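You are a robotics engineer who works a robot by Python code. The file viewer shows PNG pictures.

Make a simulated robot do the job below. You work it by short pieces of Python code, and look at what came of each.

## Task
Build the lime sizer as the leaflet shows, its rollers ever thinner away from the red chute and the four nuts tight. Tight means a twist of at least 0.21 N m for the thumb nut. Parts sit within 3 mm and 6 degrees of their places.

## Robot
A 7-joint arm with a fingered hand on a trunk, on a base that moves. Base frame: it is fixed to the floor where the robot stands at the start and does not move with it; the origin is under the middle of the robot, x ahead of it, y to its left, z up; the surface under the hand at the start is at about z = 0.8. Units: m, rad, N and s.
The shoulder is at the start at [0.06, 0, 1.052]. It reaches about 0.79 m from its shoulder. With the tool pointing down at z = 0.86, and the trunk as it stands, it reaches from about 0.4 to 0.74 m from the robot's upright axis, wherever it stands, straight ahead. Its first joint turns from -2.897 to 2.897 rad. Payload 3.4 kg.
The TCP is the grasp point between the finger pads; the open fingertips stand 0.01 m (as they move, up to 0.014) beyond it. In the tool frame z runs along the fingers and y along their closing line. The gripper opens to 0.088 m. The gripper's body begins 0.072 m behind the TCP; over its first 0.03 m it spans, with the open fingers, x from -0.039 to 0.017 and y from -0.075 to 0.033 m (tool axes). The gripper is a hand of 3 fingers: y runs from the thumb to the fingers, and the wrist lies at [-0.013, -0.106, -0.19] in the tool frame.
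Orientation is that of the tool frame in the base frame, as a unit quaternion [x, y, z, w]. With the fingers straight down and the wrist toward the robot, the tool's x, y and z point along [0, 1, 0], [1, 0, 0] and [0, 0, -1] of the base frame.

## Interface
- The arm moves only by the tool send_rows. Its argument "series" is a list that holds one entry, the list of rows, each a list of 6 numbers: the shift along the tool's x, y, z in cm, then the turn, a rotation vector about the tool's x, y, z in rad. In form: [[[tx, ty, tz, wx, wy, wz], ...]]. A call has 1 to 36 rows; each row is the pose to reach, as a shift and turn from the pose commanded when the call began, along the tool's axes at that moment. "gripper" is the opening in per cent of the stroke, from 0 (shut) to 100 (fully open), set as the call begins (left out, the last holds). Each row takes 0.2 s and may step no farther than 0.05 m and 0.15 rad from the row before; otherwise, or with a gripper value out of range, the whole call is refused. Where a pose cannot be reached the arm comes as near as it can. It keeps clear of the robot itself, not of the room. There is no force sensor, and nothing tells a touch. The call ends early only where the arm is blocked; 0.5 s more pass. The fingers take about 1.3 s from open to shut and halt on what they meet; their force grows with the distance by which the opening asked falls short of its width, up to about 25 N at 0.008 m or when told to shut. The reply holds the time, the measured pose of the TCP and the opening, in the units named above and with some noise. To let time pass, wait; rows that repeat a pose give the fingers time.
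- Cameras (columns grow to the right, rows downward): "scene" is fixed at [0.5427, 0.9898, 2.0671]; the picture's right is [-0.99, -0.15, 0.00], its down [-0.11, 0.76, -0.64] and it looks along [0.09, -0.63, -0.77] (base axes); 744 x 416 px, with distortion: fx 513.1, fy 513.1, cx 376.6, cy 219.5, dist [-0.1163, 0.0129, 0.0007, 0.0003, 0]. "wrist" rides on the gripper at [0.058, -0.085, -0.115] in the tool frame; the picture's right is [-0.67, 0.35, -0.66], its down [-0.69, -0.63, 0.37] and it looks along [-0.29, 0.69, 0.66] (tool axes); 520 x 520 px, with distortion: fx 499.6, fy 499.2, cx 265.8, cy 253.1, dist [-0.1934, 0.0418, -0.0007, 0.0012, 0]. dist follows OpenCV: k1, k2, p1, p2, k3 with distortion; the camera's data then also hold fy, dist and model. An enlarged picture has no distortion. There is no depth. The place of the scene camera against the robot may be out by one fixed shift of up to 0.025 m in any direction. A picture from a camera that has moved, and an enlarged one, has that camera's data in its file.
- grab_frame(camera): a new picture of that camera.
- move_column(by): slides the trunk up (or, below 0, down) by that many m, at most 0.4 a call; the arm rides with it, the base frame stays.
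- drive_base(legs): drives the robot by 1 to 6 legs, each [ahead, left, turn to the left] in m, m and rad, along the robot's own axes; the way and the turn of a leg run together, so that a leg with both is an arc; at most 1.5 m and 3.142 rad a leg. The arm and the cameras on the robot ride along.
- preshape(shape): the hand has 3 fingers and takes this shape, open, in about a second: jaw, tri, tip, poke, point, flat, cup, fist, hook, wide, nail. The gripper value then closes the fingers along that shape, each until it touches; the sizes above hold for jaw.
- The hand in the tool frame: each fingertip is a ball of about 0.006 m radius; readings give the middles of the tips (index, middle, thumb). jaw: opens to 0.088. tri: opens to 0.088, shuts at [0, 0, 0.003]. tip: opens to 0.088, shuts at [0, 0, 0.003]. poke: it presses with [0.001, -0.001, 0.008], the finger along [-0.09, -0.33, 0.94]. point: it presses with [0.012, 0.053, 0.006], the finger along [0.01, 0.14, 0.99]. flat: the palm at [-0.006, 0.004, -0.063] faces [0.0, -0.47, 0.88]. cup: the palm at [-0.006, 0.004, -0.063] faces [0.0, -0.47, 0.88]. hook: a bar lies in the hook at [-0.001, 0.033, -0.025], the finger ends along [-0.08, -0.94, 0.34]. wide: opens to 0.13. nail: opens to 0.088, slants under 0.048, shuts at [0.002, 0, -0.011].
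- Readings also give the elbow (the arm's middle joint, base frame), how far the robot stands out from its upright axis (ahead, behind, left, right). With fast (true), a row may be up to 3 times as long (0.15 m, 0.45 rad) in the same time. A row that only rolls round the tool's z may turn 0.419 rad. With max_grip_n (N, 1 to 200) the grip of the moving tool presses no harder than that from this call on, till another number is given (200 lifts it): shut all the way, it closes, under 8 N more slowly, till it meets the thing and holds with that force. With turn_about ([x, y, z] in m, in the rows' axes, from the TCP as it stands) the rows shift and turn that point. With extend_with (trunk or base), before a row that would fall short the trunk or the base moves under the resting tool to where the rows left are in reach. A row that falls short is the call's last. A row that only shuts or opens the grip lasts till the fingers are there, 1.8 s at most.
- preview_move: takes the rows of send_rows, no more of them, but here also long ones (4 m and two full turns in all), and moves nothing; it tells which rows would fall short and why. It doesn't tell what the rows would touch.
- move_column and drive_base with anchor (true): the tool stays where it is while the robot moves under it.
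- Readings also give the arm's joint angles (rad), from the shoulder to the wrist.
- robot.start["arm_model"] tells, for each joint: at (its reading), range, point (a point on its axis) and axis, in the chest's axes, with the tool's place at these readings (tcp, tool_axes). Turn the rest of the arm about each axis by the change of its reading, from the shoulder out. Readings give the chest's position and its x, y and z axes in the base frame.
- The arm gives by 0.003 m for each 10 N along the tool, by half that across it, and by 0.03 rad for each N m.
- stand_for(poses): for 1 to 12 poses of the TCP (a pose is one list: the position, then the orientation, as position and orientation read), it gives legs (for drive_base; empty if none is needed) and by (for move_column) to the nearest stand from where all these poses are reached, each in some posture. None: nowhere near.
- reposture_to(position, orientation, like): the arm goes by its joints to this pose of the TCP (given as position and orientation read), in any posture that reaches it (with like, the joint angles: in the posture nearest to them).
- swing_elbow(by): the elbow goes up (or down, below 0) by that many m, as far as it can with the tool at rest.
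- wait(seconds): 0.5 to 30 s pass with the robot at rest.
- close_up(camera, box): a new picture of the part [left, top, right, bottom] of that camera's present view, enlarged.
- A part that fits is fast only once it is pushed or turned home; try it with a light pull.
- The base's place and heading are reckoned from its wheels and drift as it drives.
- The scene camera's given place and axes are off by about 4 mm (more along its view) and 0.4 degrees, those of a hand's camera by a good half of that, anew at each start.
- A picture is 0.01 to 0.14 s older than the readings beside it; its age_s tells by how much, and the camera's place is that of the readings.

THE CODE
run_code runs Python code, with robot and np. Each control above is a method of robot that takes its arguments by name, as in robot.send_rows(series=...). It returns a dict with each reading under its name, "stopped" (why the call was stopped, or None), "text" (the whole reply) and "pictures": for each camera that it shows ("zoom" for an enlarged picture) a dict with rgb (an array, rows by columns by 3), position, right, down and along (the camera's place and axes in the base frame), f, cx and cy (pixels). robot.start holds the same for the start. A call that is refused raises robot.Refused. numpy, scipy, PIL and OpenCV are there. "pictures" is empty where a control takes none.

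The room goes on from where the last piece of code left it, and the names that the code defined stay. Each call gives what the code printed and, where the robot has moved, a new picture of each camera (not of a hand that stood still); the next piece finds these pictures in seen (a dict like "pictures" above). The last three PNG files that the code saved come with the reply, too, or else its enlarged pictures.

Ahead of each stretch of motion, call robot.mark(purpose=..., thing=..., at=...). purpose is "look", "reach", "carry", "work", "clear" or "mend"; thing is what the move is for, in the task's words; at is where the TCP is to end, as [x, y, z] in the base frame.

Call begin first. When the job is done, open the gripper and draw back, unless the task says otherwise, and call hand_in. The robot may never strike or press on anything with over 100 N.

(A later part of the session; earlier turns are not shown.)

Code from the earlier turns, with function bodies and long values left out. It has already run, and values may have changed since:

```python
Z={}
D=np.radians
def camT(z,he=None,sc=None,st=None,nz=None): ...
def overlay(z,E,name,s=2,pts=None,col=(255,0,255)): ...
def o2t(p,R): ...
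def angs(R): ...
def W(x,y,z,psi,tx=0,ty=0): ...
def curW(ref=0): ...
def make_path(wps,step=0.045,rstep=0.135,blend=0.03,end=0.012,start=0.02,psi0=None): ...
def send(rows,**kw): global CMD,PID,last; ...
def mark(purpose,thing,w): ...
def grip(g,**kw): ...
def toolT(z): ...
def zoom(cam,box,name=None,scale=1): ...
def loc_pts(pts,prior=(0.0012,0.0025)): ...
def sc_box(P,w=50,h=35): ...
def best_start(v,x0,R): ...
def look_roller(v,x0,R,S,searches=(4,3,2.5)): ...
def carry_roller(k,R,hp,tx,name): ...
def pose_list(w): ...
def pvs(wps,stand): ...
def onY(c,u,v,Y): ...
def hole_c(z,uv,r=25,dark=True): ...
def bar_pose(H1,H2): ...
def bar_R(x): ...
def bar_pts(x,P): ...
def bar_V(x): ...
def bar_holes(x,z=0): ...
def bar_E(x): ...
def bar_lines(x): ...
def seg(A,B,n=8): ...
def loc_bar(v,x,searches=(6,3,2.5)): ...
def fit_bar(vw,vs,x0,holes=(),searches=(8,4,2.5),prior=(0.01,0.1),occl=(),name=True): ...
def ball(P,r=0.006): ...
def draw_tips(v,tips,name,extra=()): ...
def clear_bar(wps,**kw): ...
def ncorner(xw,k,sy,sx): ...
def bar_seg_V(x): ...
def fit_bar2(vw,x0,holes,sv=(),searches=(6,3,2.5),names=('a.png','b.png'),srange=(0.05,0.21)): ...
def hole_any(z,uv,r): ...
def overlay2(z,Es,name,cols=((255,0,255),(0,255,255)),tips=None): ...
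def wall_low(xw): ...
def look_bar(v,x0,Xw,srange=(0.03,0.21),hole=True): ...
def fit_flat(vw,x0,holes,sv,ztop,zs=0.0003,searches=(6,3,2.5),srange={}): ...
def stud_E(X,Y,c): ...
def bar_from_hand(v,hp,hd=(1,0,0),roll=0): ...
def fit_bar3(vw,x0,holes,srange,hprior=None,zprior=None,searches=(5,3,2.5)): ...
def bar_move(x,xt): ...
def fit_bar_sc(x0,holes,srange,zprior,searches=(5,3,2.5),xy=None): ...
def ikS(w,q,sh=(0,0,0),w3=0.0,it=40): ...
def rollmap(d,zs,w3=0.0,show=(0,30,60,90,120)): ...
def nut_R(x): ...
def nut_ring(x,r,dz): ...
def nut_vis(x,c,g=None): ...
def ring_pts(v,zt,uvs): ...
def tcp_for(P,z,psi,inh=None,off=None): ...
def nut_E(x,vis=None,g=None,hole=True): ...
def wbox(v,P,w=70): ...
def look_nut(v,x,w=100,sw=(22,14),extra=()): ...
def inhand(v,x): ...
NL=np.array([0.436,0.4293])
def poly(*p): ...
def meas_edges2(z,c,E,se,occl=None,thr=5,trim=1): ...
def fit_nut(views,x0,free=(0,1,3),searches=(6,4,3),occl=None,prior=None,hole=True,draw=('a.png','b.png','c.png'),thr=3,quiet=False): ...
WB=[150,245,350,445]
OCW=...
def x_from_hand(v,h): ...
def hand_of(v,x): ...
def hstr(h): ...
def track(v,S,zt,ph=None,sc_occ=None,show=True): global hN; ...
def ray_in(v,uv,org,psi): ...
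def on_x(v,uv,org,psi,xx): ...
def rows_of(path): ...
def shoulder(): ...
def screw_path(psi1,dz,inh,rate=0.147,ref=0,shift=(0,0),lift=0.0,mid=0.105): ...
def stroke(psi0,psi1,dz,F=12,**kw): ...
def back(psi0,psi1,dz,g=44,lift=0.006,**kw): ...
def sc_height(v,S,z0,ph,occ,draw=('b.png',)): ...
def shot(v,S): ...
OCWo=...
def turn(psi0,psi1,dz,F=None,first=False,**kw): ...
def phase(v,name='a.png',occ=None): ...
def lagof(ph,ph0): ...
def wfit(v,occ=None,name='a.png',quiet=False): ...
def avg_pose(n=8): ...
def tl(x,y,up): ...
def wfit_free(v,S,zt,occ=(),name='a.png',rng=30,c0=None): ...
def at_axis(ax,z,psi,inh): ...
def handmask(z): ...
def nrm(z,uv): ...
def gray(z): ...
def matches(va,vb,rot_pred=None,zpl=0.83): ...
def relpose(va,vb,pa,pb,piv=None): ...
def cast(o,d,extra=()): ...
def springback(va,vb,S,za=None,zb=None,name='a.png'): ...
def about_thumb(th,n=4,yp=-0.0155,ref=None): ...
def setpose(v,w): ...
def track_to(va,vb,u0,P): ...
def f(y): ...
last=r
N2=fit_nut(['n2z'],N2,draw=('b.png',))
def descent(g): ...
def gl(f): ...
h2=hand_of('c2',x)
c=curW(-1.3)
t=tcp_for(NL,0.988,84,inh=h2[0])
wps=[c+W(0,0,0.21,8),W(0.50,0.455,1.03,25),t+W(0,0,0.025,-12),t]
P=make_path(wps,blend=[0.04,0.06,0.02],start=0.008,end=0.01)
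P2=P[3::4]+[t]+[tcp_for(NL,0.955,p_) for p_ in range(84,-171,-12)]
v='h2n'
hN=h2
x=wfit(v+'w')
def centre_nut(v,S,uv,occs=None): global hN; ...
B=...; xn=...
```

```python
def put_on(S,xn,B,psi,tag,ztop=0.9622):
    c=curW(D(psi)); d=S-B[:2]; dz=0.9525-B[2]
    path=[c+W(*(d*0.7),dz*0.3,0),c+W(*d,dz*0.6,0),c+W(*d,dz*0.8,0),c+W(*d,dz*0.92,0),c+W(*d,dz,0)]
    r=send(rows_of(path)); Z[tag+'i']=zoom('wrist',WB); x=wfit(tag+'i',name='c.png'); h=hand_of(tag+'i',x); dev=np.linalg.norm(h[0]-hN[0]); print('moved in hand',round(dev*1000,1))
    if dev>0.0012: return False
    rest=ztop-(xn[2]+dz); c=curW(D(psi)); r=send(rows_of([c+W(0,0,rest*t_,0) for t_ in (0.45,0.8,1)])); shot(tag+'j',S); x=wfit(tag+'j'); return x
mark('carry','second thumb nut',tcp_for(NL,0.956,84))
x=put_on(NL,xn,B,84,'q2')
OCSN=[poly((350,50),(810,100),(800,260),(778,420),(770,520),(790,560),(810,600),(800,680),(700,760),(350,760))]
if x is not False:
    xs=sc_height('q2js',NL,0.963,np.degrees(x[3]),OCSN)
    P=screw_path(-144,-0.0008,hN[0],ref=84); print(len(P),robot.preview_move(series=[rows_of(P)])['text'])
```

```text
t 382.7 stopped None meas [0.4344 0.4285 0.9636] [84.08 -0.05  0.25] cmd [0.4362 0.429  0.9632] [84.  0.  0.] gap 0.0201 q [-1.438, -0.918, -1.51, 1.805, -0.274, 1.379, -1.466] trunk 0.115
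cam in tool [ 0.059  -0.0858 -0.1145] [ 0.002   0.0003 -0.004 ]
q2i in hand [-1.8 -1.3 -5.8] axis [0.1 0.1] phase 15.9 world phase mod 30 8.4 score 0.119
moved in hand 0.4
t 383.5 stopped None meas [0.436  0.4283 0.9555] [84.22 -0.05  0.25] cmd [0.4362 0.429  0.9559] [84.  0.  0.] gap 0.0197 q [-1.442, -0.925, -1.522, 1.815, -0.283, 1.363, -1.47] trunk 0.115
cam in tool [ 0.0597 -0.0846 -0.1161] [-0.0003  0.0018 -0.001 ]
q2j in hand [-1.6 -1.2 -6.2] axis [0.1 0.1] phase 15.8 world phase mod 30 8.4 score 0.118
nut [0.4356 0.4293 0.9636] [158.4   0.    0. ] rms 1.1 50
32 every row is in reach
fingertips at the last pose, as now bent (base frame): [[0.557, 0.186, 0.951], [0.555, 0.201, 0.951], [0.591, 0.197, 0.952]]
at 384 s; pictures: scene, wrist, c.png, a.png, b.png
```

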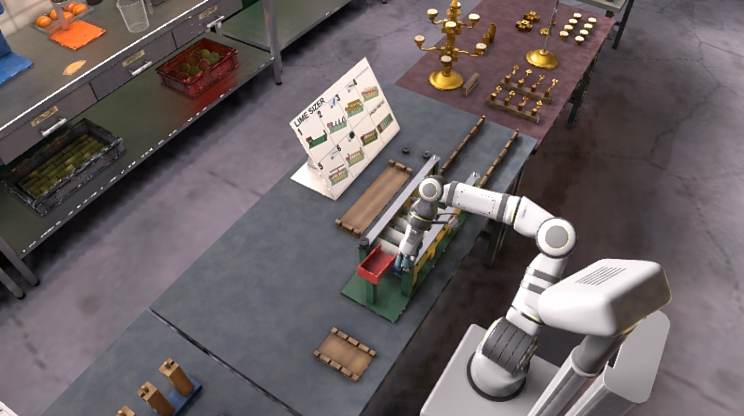

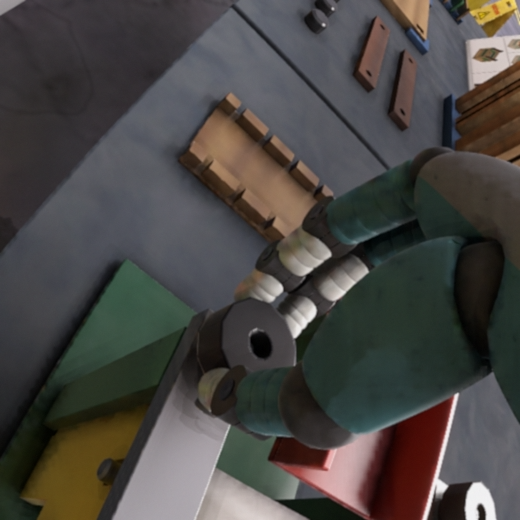

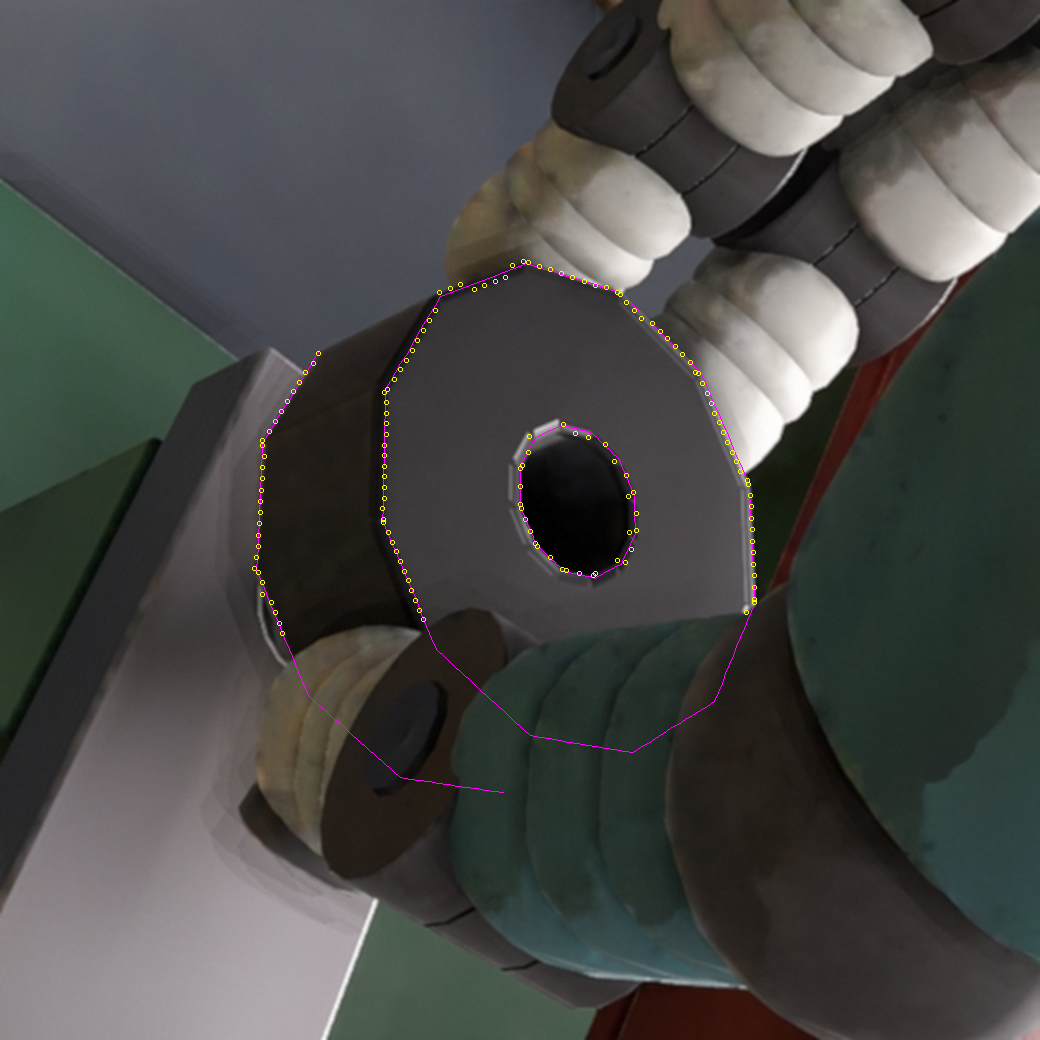

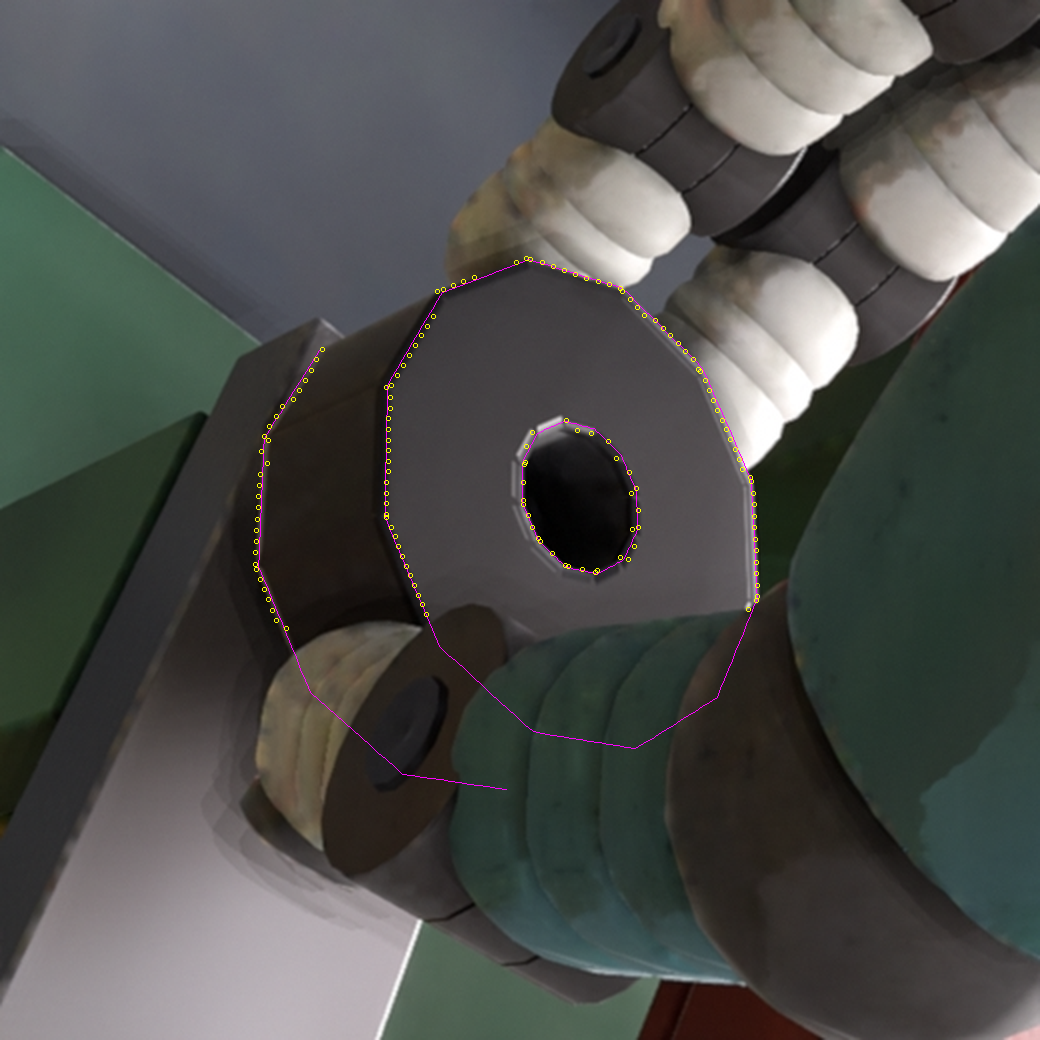

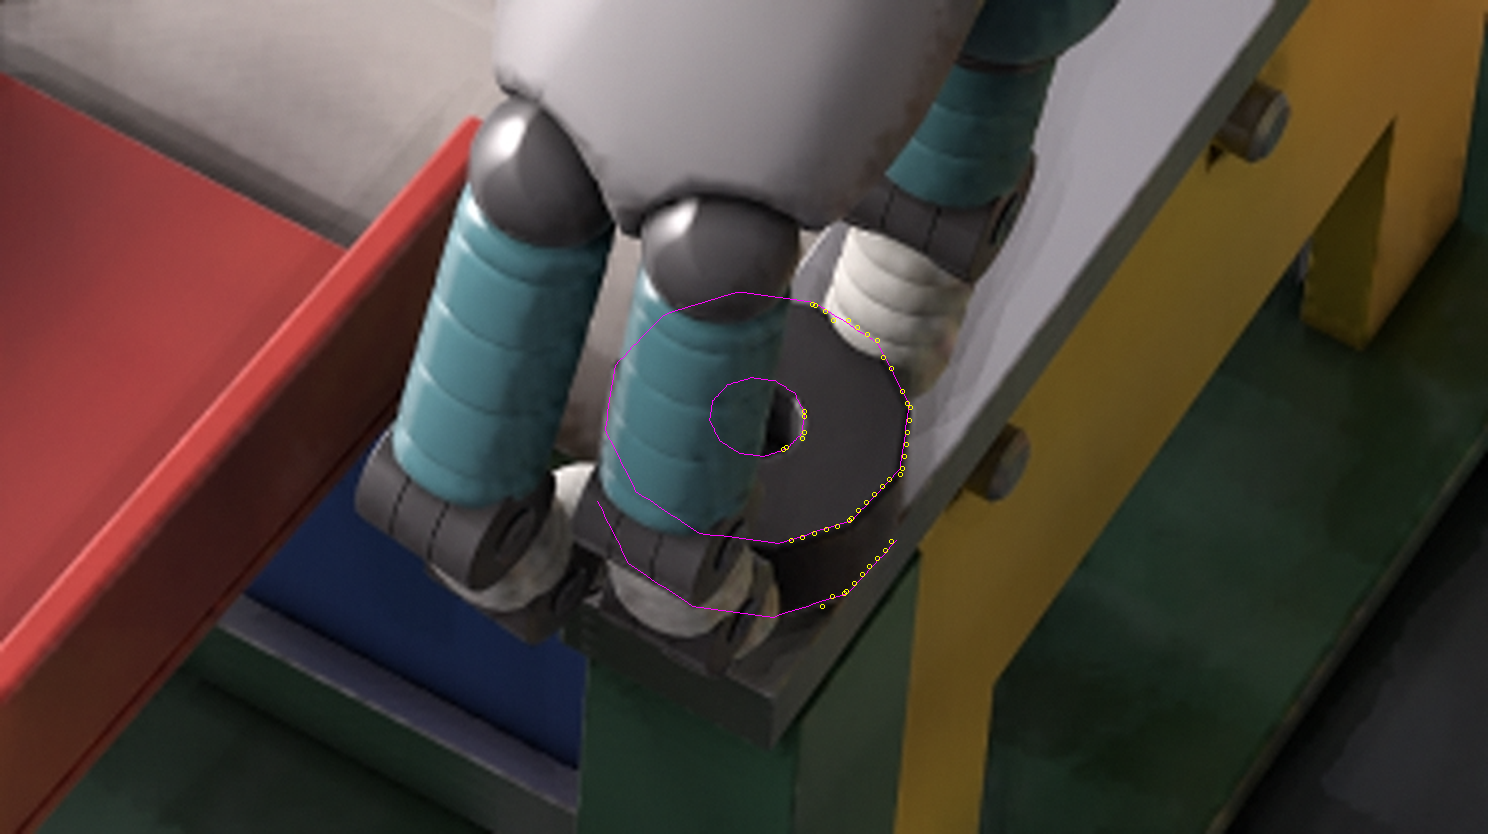

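```python
INH=np.array([-0.0019,-0.0012,0])
mark('work','second thumb nut',P[-1])
P=screw_path(-144,-0.0008,INH,ref=84); r=send(rows_of(P)); shot('q2e1',NL); x=wfit('q2e1',name='c.png'); print(r['fingertips'],o2t(last['elbow'],np.eye(3))[0])
assert not r['stopped'] and np.linalg.norm(hand_of('q2e1',x)[0]-hN[0])<0.0025
back(-144,84,0.0008,lift=0.016); shot('q2b1',NL); x=wfit('q2b1',OCWo)
OCSNo=[poly((300,50),(810,100),(800,300),(772,420),(752,540),(745,620),(765,680),(700,790),(300,790))]
xs=sc_height('q2b1s',NL,0.9628,np.degrees(x[3]),OCSNo)
```

```text
t 390.4 stopped None meas [0.4379 0.4253 0.9549] [-143.95   -0.06   -0.25] cmd [0.4381 0.4253 0.9551] [-144.    0.    0.] gap 0.0187 q [0.311, 0.284, 0.265, 1.723, -0.45, 1.684, 2.559] trunk 0.115
cam in tool [ 0.0577 -0.086  -0.115 ] [-0.0001  0.0025  0.0022]
q2e1 in hand [-2.7 -2.1 -6.2] axis [-0.3  0.2] phase 14.2 world phase mod 30 21.7 score 0.112
[[0.0052, 0.0147, 0.0031], [-0.0097, 0.0156, 0.0036], [0.0003, -0.02, 0.0029]] [0.2198 0.5026 1.2422]
t 398.5 stopped None meas [0.4351 0.4271 0.9567] [83.97 -0.28 -0.16] cmd [0.4362 0.429  0.9559] [84.  0.  0.] gap 0.0385 q [-1.436, -0.843, -1.573, 1.815, -0.199, 1.344, -1.543] trunk 0.115
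cam in tool [ 0.0588 -0.0829 -0.1151] [ 0.0008 -0.0028  0.0007]
q2b1 in hand [-1.2 -0.6 -5.9] axis [-0.   0.2] phase 3.3 world phase mod 30 20.7 score 0.118
nut [0.4358 0.4293 0.9625] [170.1   0.    0. ] rms 1.01 63
at 399 s; pictures: scene, wrist, c.png, a.png, b.png
```

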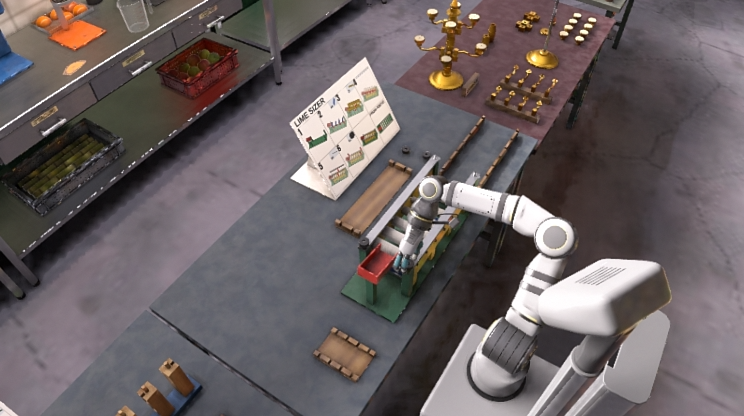

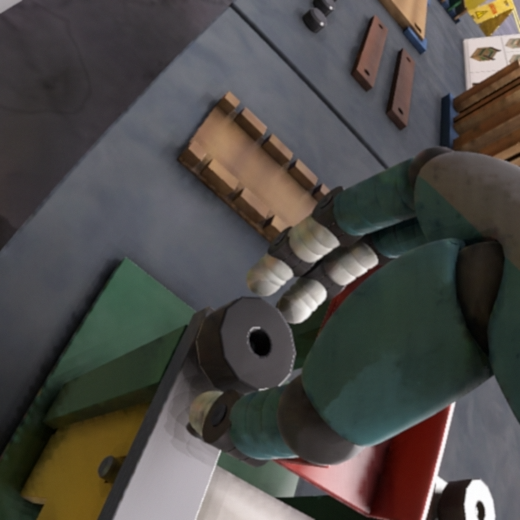

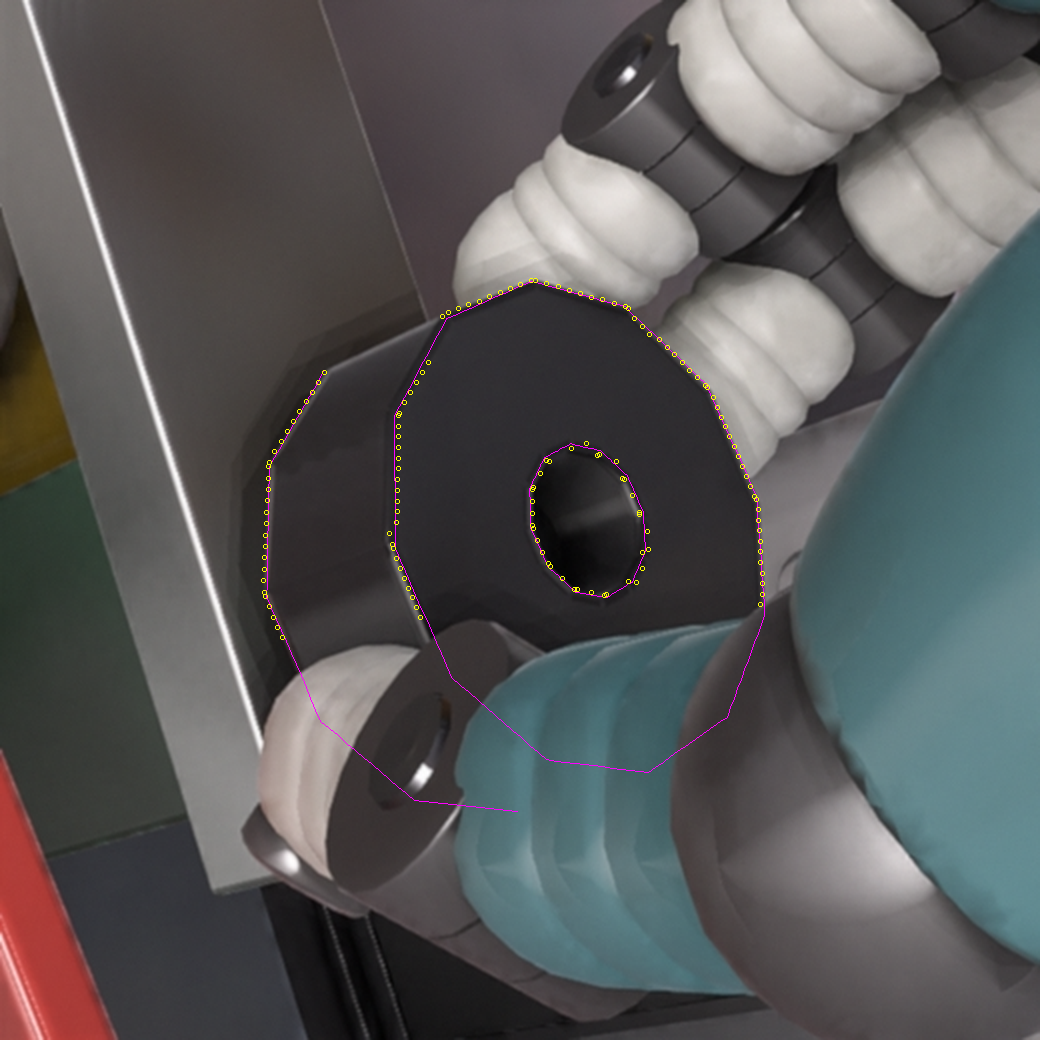

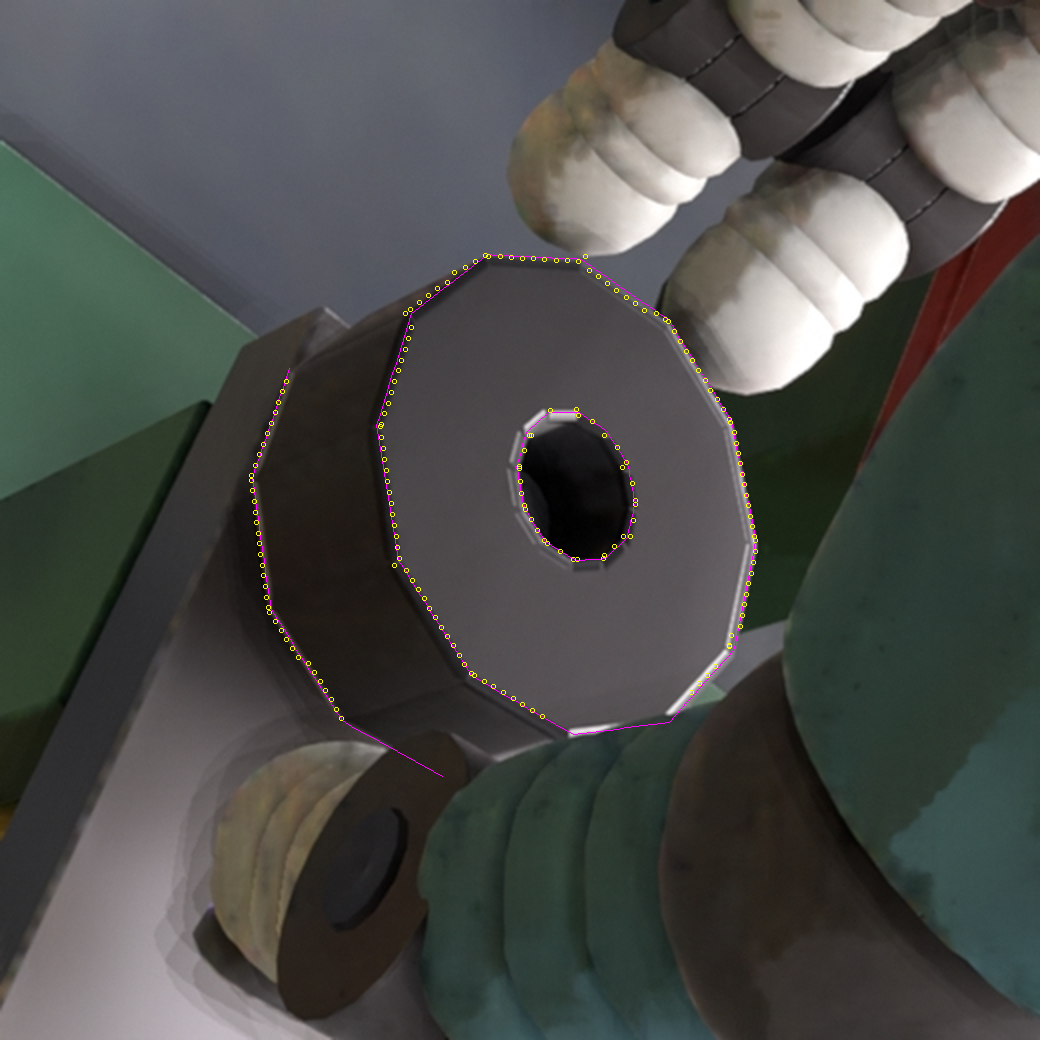

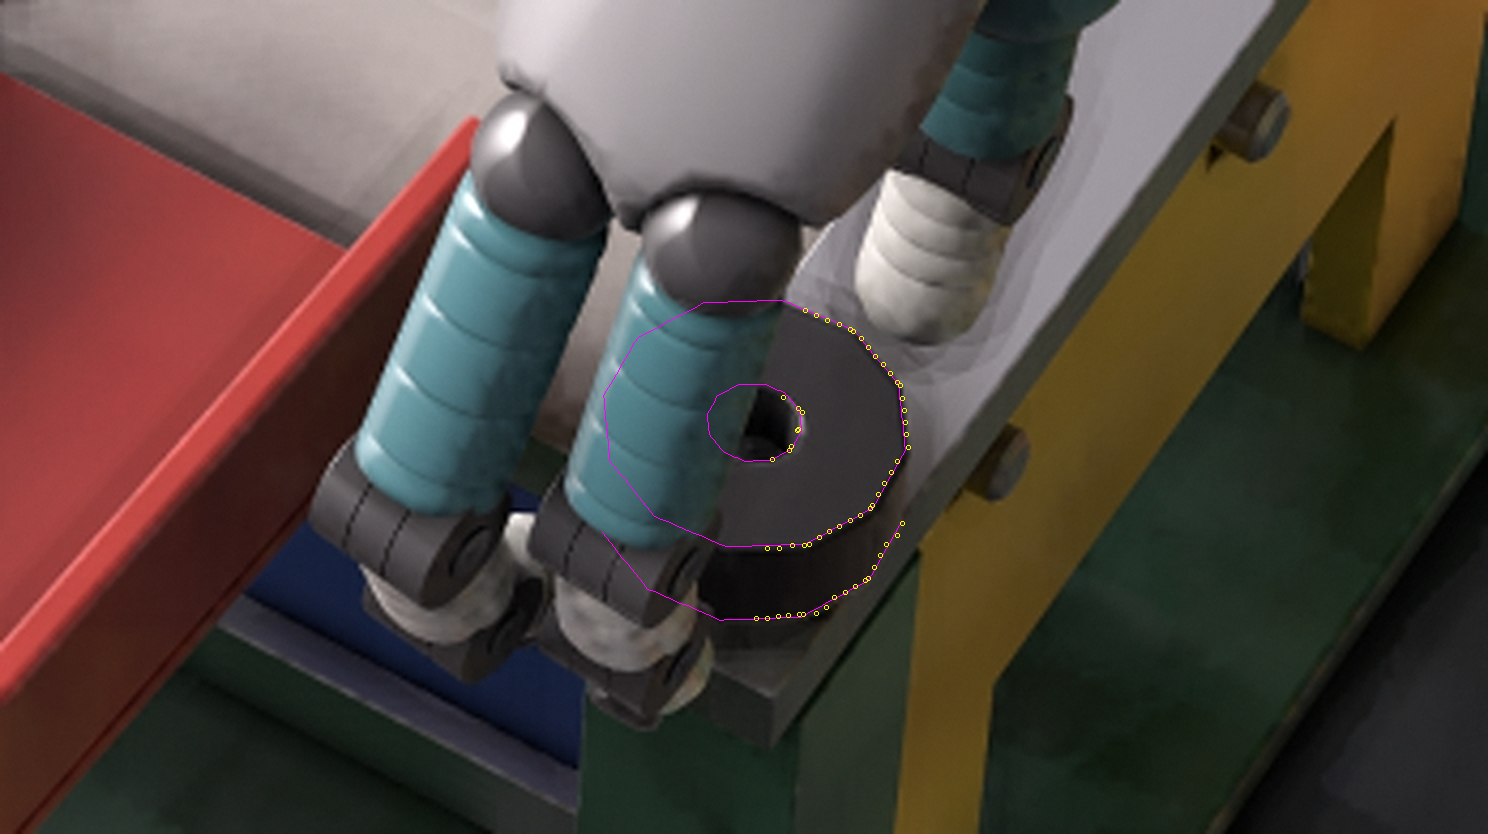

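```python
def run_strokes(tag,S,ks,p0,p1,zt,occs,lift,shift=(0,0),dz=-0.0008,g=44,last_back=True):
    x=wfit(f'{tag}b{ks[0]-1}',OCWo,quiet=True); wp=np.degrees(x[3])
    for k in ks:
        stroke(p0,p1,dz,shift=shift if k==ks[0] else (0,0)); shot(f'{tag}e{k}',S); x=wfit(f'{tag}e{k}',name='c.png'); h=hand_of(f'{tag}e{k}',x)
        lag=(np.degrees(x[3])-(wp+p1-p0)+12)%30-12; print('lag %.1f'%lag)
        if abs(lag)>5 or np.linalg.norm(h[0][:2]-INH[:2])>0.0022: print('STOP: lagging or displaced'); return None
        if k==ks[-1] and not last_back: return zt
        back(p1,p0,0.0,lift=lift,g=g); shot(f'{tag}b{k}',S); x=wfit(f'{tag}b{k}',OCWo); wp=np.degrees(x[3])
        if occs is not None:
            xs=sc_height(f'{tag}b{k}s',S,zt+dz,wp,occs)
            if zt-xs[2]<0.0003: print('STOP: little advance'); return None
            zt=xs[2]
    return zt
zt=run_strokes('q2',NL,(2,3,4),84,-144,0.9625,OCSNo,0.016,shift=(-0.0002,0.0008),dz=-0.0007)
```

```text
t 406.3 stopped None meas [0.4383 0.4259 0.9568] [-143.95    0.      0.  ] cmd [0.4379 0.4261 0.9552] [-144.    0.    0.] gap 0.023 q [0.379, 0.29, 0.351, 1.724, -0.469, 1.691, 2.581] trunk 0.115
cam in tool [ 0.0576 -0.0842 -0.114 ] [0.0016 0.0022 0.0026]
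q2e2 in hand [-2.5 -2.  -6. ] axis [0.1 0.2] phase 25.0 world phase mod 30 11.0 score 0.115
lag 8.2
STOP: lagging or displaced
at 406 s; pictures: scene, wrist, a.png, c.png
```

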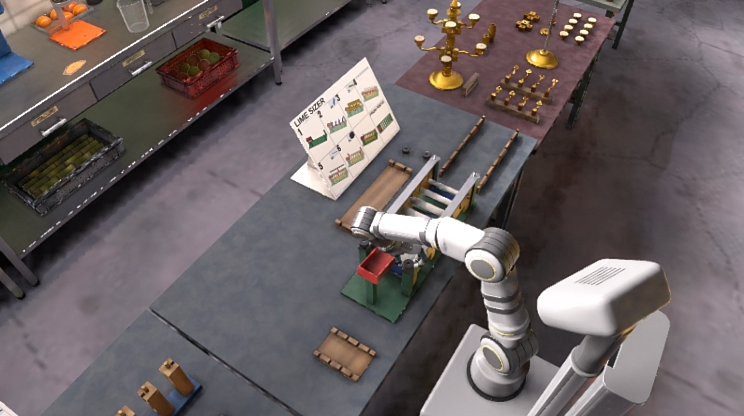

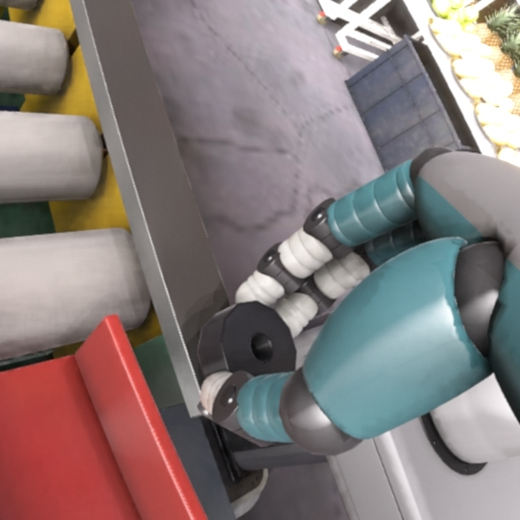

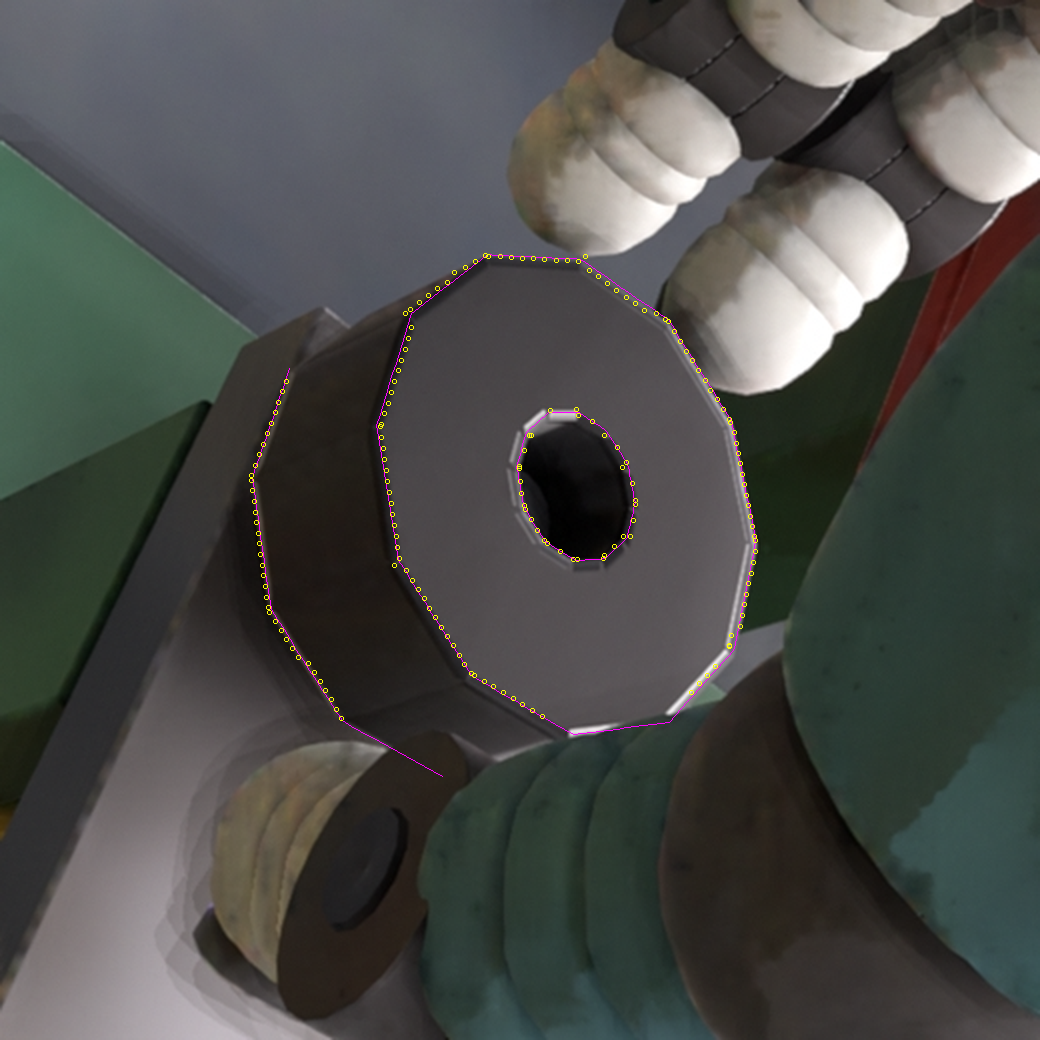

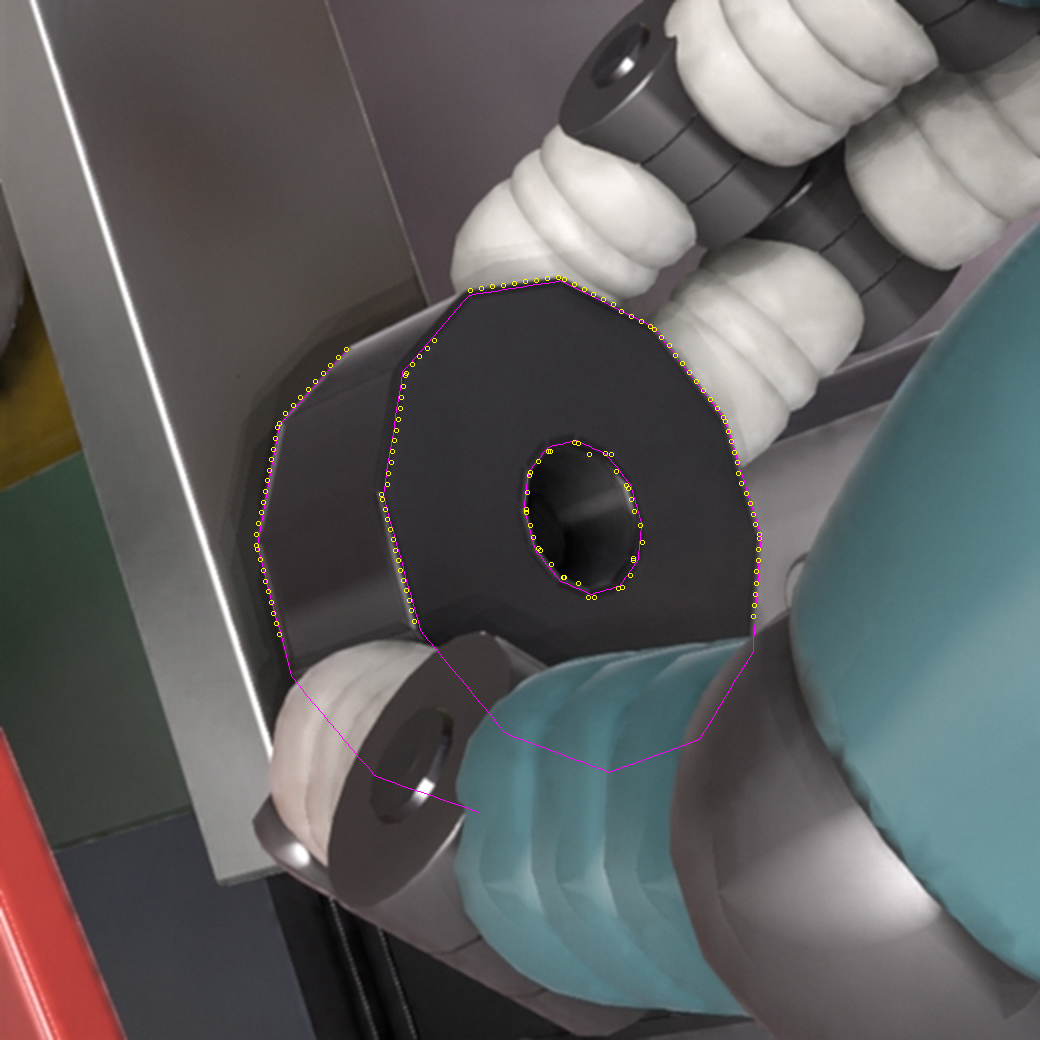

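```python
def run_strokes(tag,S,ks,p0,p1,zt,occs,lift,shift=(0,0),dz=-0.0008,g=44,last_back=True):
    x=wfit(f'{tag}b{ks[0]-1}',OCWo,quiet=True); wp=np.degrees(x[3])
    for k in ks:
        stroke(p0,p1,dz,shift=shift if k==ks[0] else (0,0)); shot(f'{tag}e{k}',S); x=wfit(f'{tag}e{k}',name='c.png'); h=hand_of(f'{tag}e{k}',x)
        lag=(np.degrees(x[3])-(wp+p1-p0)+12)%30-12; print('lag %.1f'%lag)
        if np.linalg.norm(h[0][:2]-INH[:2])>0.0022: print('STOP: displaced'); return None
        if k==ks[-1] and not last_back: return zt
        back(p1,p0,0.0,lift=lift,g=g); shot(f'{tag}b{k}',S); x=wfit(f'{tag}b{k}',OCWo); wp=np.degrees(x[3])
        if occs is not None:
            xs=sc_height(f'{tag}b{k}s',S,zt+dz,wp,occs)
            if zt-xs[2]<0.0003: print('STOP: little advance'); return None
            zt=xs[2]
    return zt
back(-144,84,0.0,lift=0.016); shot('q2b2',NL); x=wfit('q2b2',OCWo); xs=sc_height('q2b2s',NL,0.9617,np.degrees(x[3]),OCSNo)
assert xs[2]<0.9622
zt=run_strokes('q2',NL,(3,4),84,-144,xs[2],OCSNo,0.016,dz=-0.0007)
```

```text
t 414.3 stopped None meas [0.4355 0.4287 0.956 ] [83.97  0.03  0.11] cmd [0.436  0.4298 0.9552] [84.  0.  0.] gap 0.0383 q [-1.442, -0.756, -1.63, 1.82, -0.113, 1.33, -1.616] trunk 0.115
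cam in tool [ 0.0578 -0.0853 -0.1143] [ 0.0027  0.001  -0.0022]
q2b2 in hand [-1.8 -1.4 -5.8] axis [0.  0.1] phase 13.8 world phase mod 30 10.3 score 0.119
nut [0.4357 0.4293 0.9618] [160.1   0.    0. ] rms 0.92 62
t 422.3 stopped None meas [0.4362 0.426  0.9542] [-143.95   -0.09    0.07] cmd [0.4379 0.4261 0.9545] [-144.    0.    0.] gap 0.0229 q [0.468, 0.295, 0.45, 1.731, -0.489, 1.695, 2.601] trunk 0.115
cam in tool [ 0.0582 -0.0847 -0.1157] [-0.0017 -0.0003 -0.0013]
q2e3 in hand [-2.1 -2.2 -5.6] axis [-0. -0.] phase 13.0 world phase mod 30 23.0 score 0.114
lag 0.7
t 430.3 stopped None meas [0.4339 0.4291 0.9551] [84.08  0.01  0.47] cmd [0.436  0.4298 0.9545] [84.  0.  0.] gap 0.0383 q [-1.47, -0.62, -1.738, 1.822, 0.024, 1.325, -1.733] trunk 0.115
cam in tool [ 0.0583 -0.0836 -0.1144] [-0.001   0.0003 -0.002 ]
q2b3 in hand [-2.4 -1.6 -6.1] axis [ 0.4 -0.1] phase 30.9 world phase mod 30 23.2 score 0.119
nut [0.4359 0.4293 0.9609] [142.7   0.    0. ] rms 0.85 61
t 438.0 stopped None meas [0.4376 0.4261 0.9537] [-144.11   -0.23   -0.1 ] cmd [0.4379 0.4261 0.9538] [-144.    0.    0.] gap 0.0225 q [0.56, 0.319, 0.567, 1.728, -0.517, 1.712, 2.628] trunk 0.115
cam in tool [ 0.0579 -0.0835 -0.1153] [ 0.0032 -0.0012 -0.0018]
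q2e4 in hand [-2.6 -2.2 -6.1] axis [-0.1  0.3] phase 24.7 world phase mod 30 11.4 score 0.115
lag 6.2
t 445.8 stopped None meas [0.4337 0.43   0.9549] [84.22  0.    0.  ] cmd [0.436  0.4298 0.9538] [84.  0.  0.] gap 0.039 q [-1.52, -0.499, -1.861, 1.824, 0.154, 1.332, -1.848] trunk 0.115
cam in tool [ 0.0569 -0.0846 -0.1126] [ 0.0016 -0.      0.0005]
q2b4 in hand [-2.3 -2.  -5.7] axis [0.1 0.1] phase 14.7 world phase mod 30 9.5 score 0.118
nut [0.4356 0.4293 0.9602] [159.2   0.    0. ] rms 0.95 60
at 446 s; pictures: scene, wrist, c.png, a.png, b.png
```

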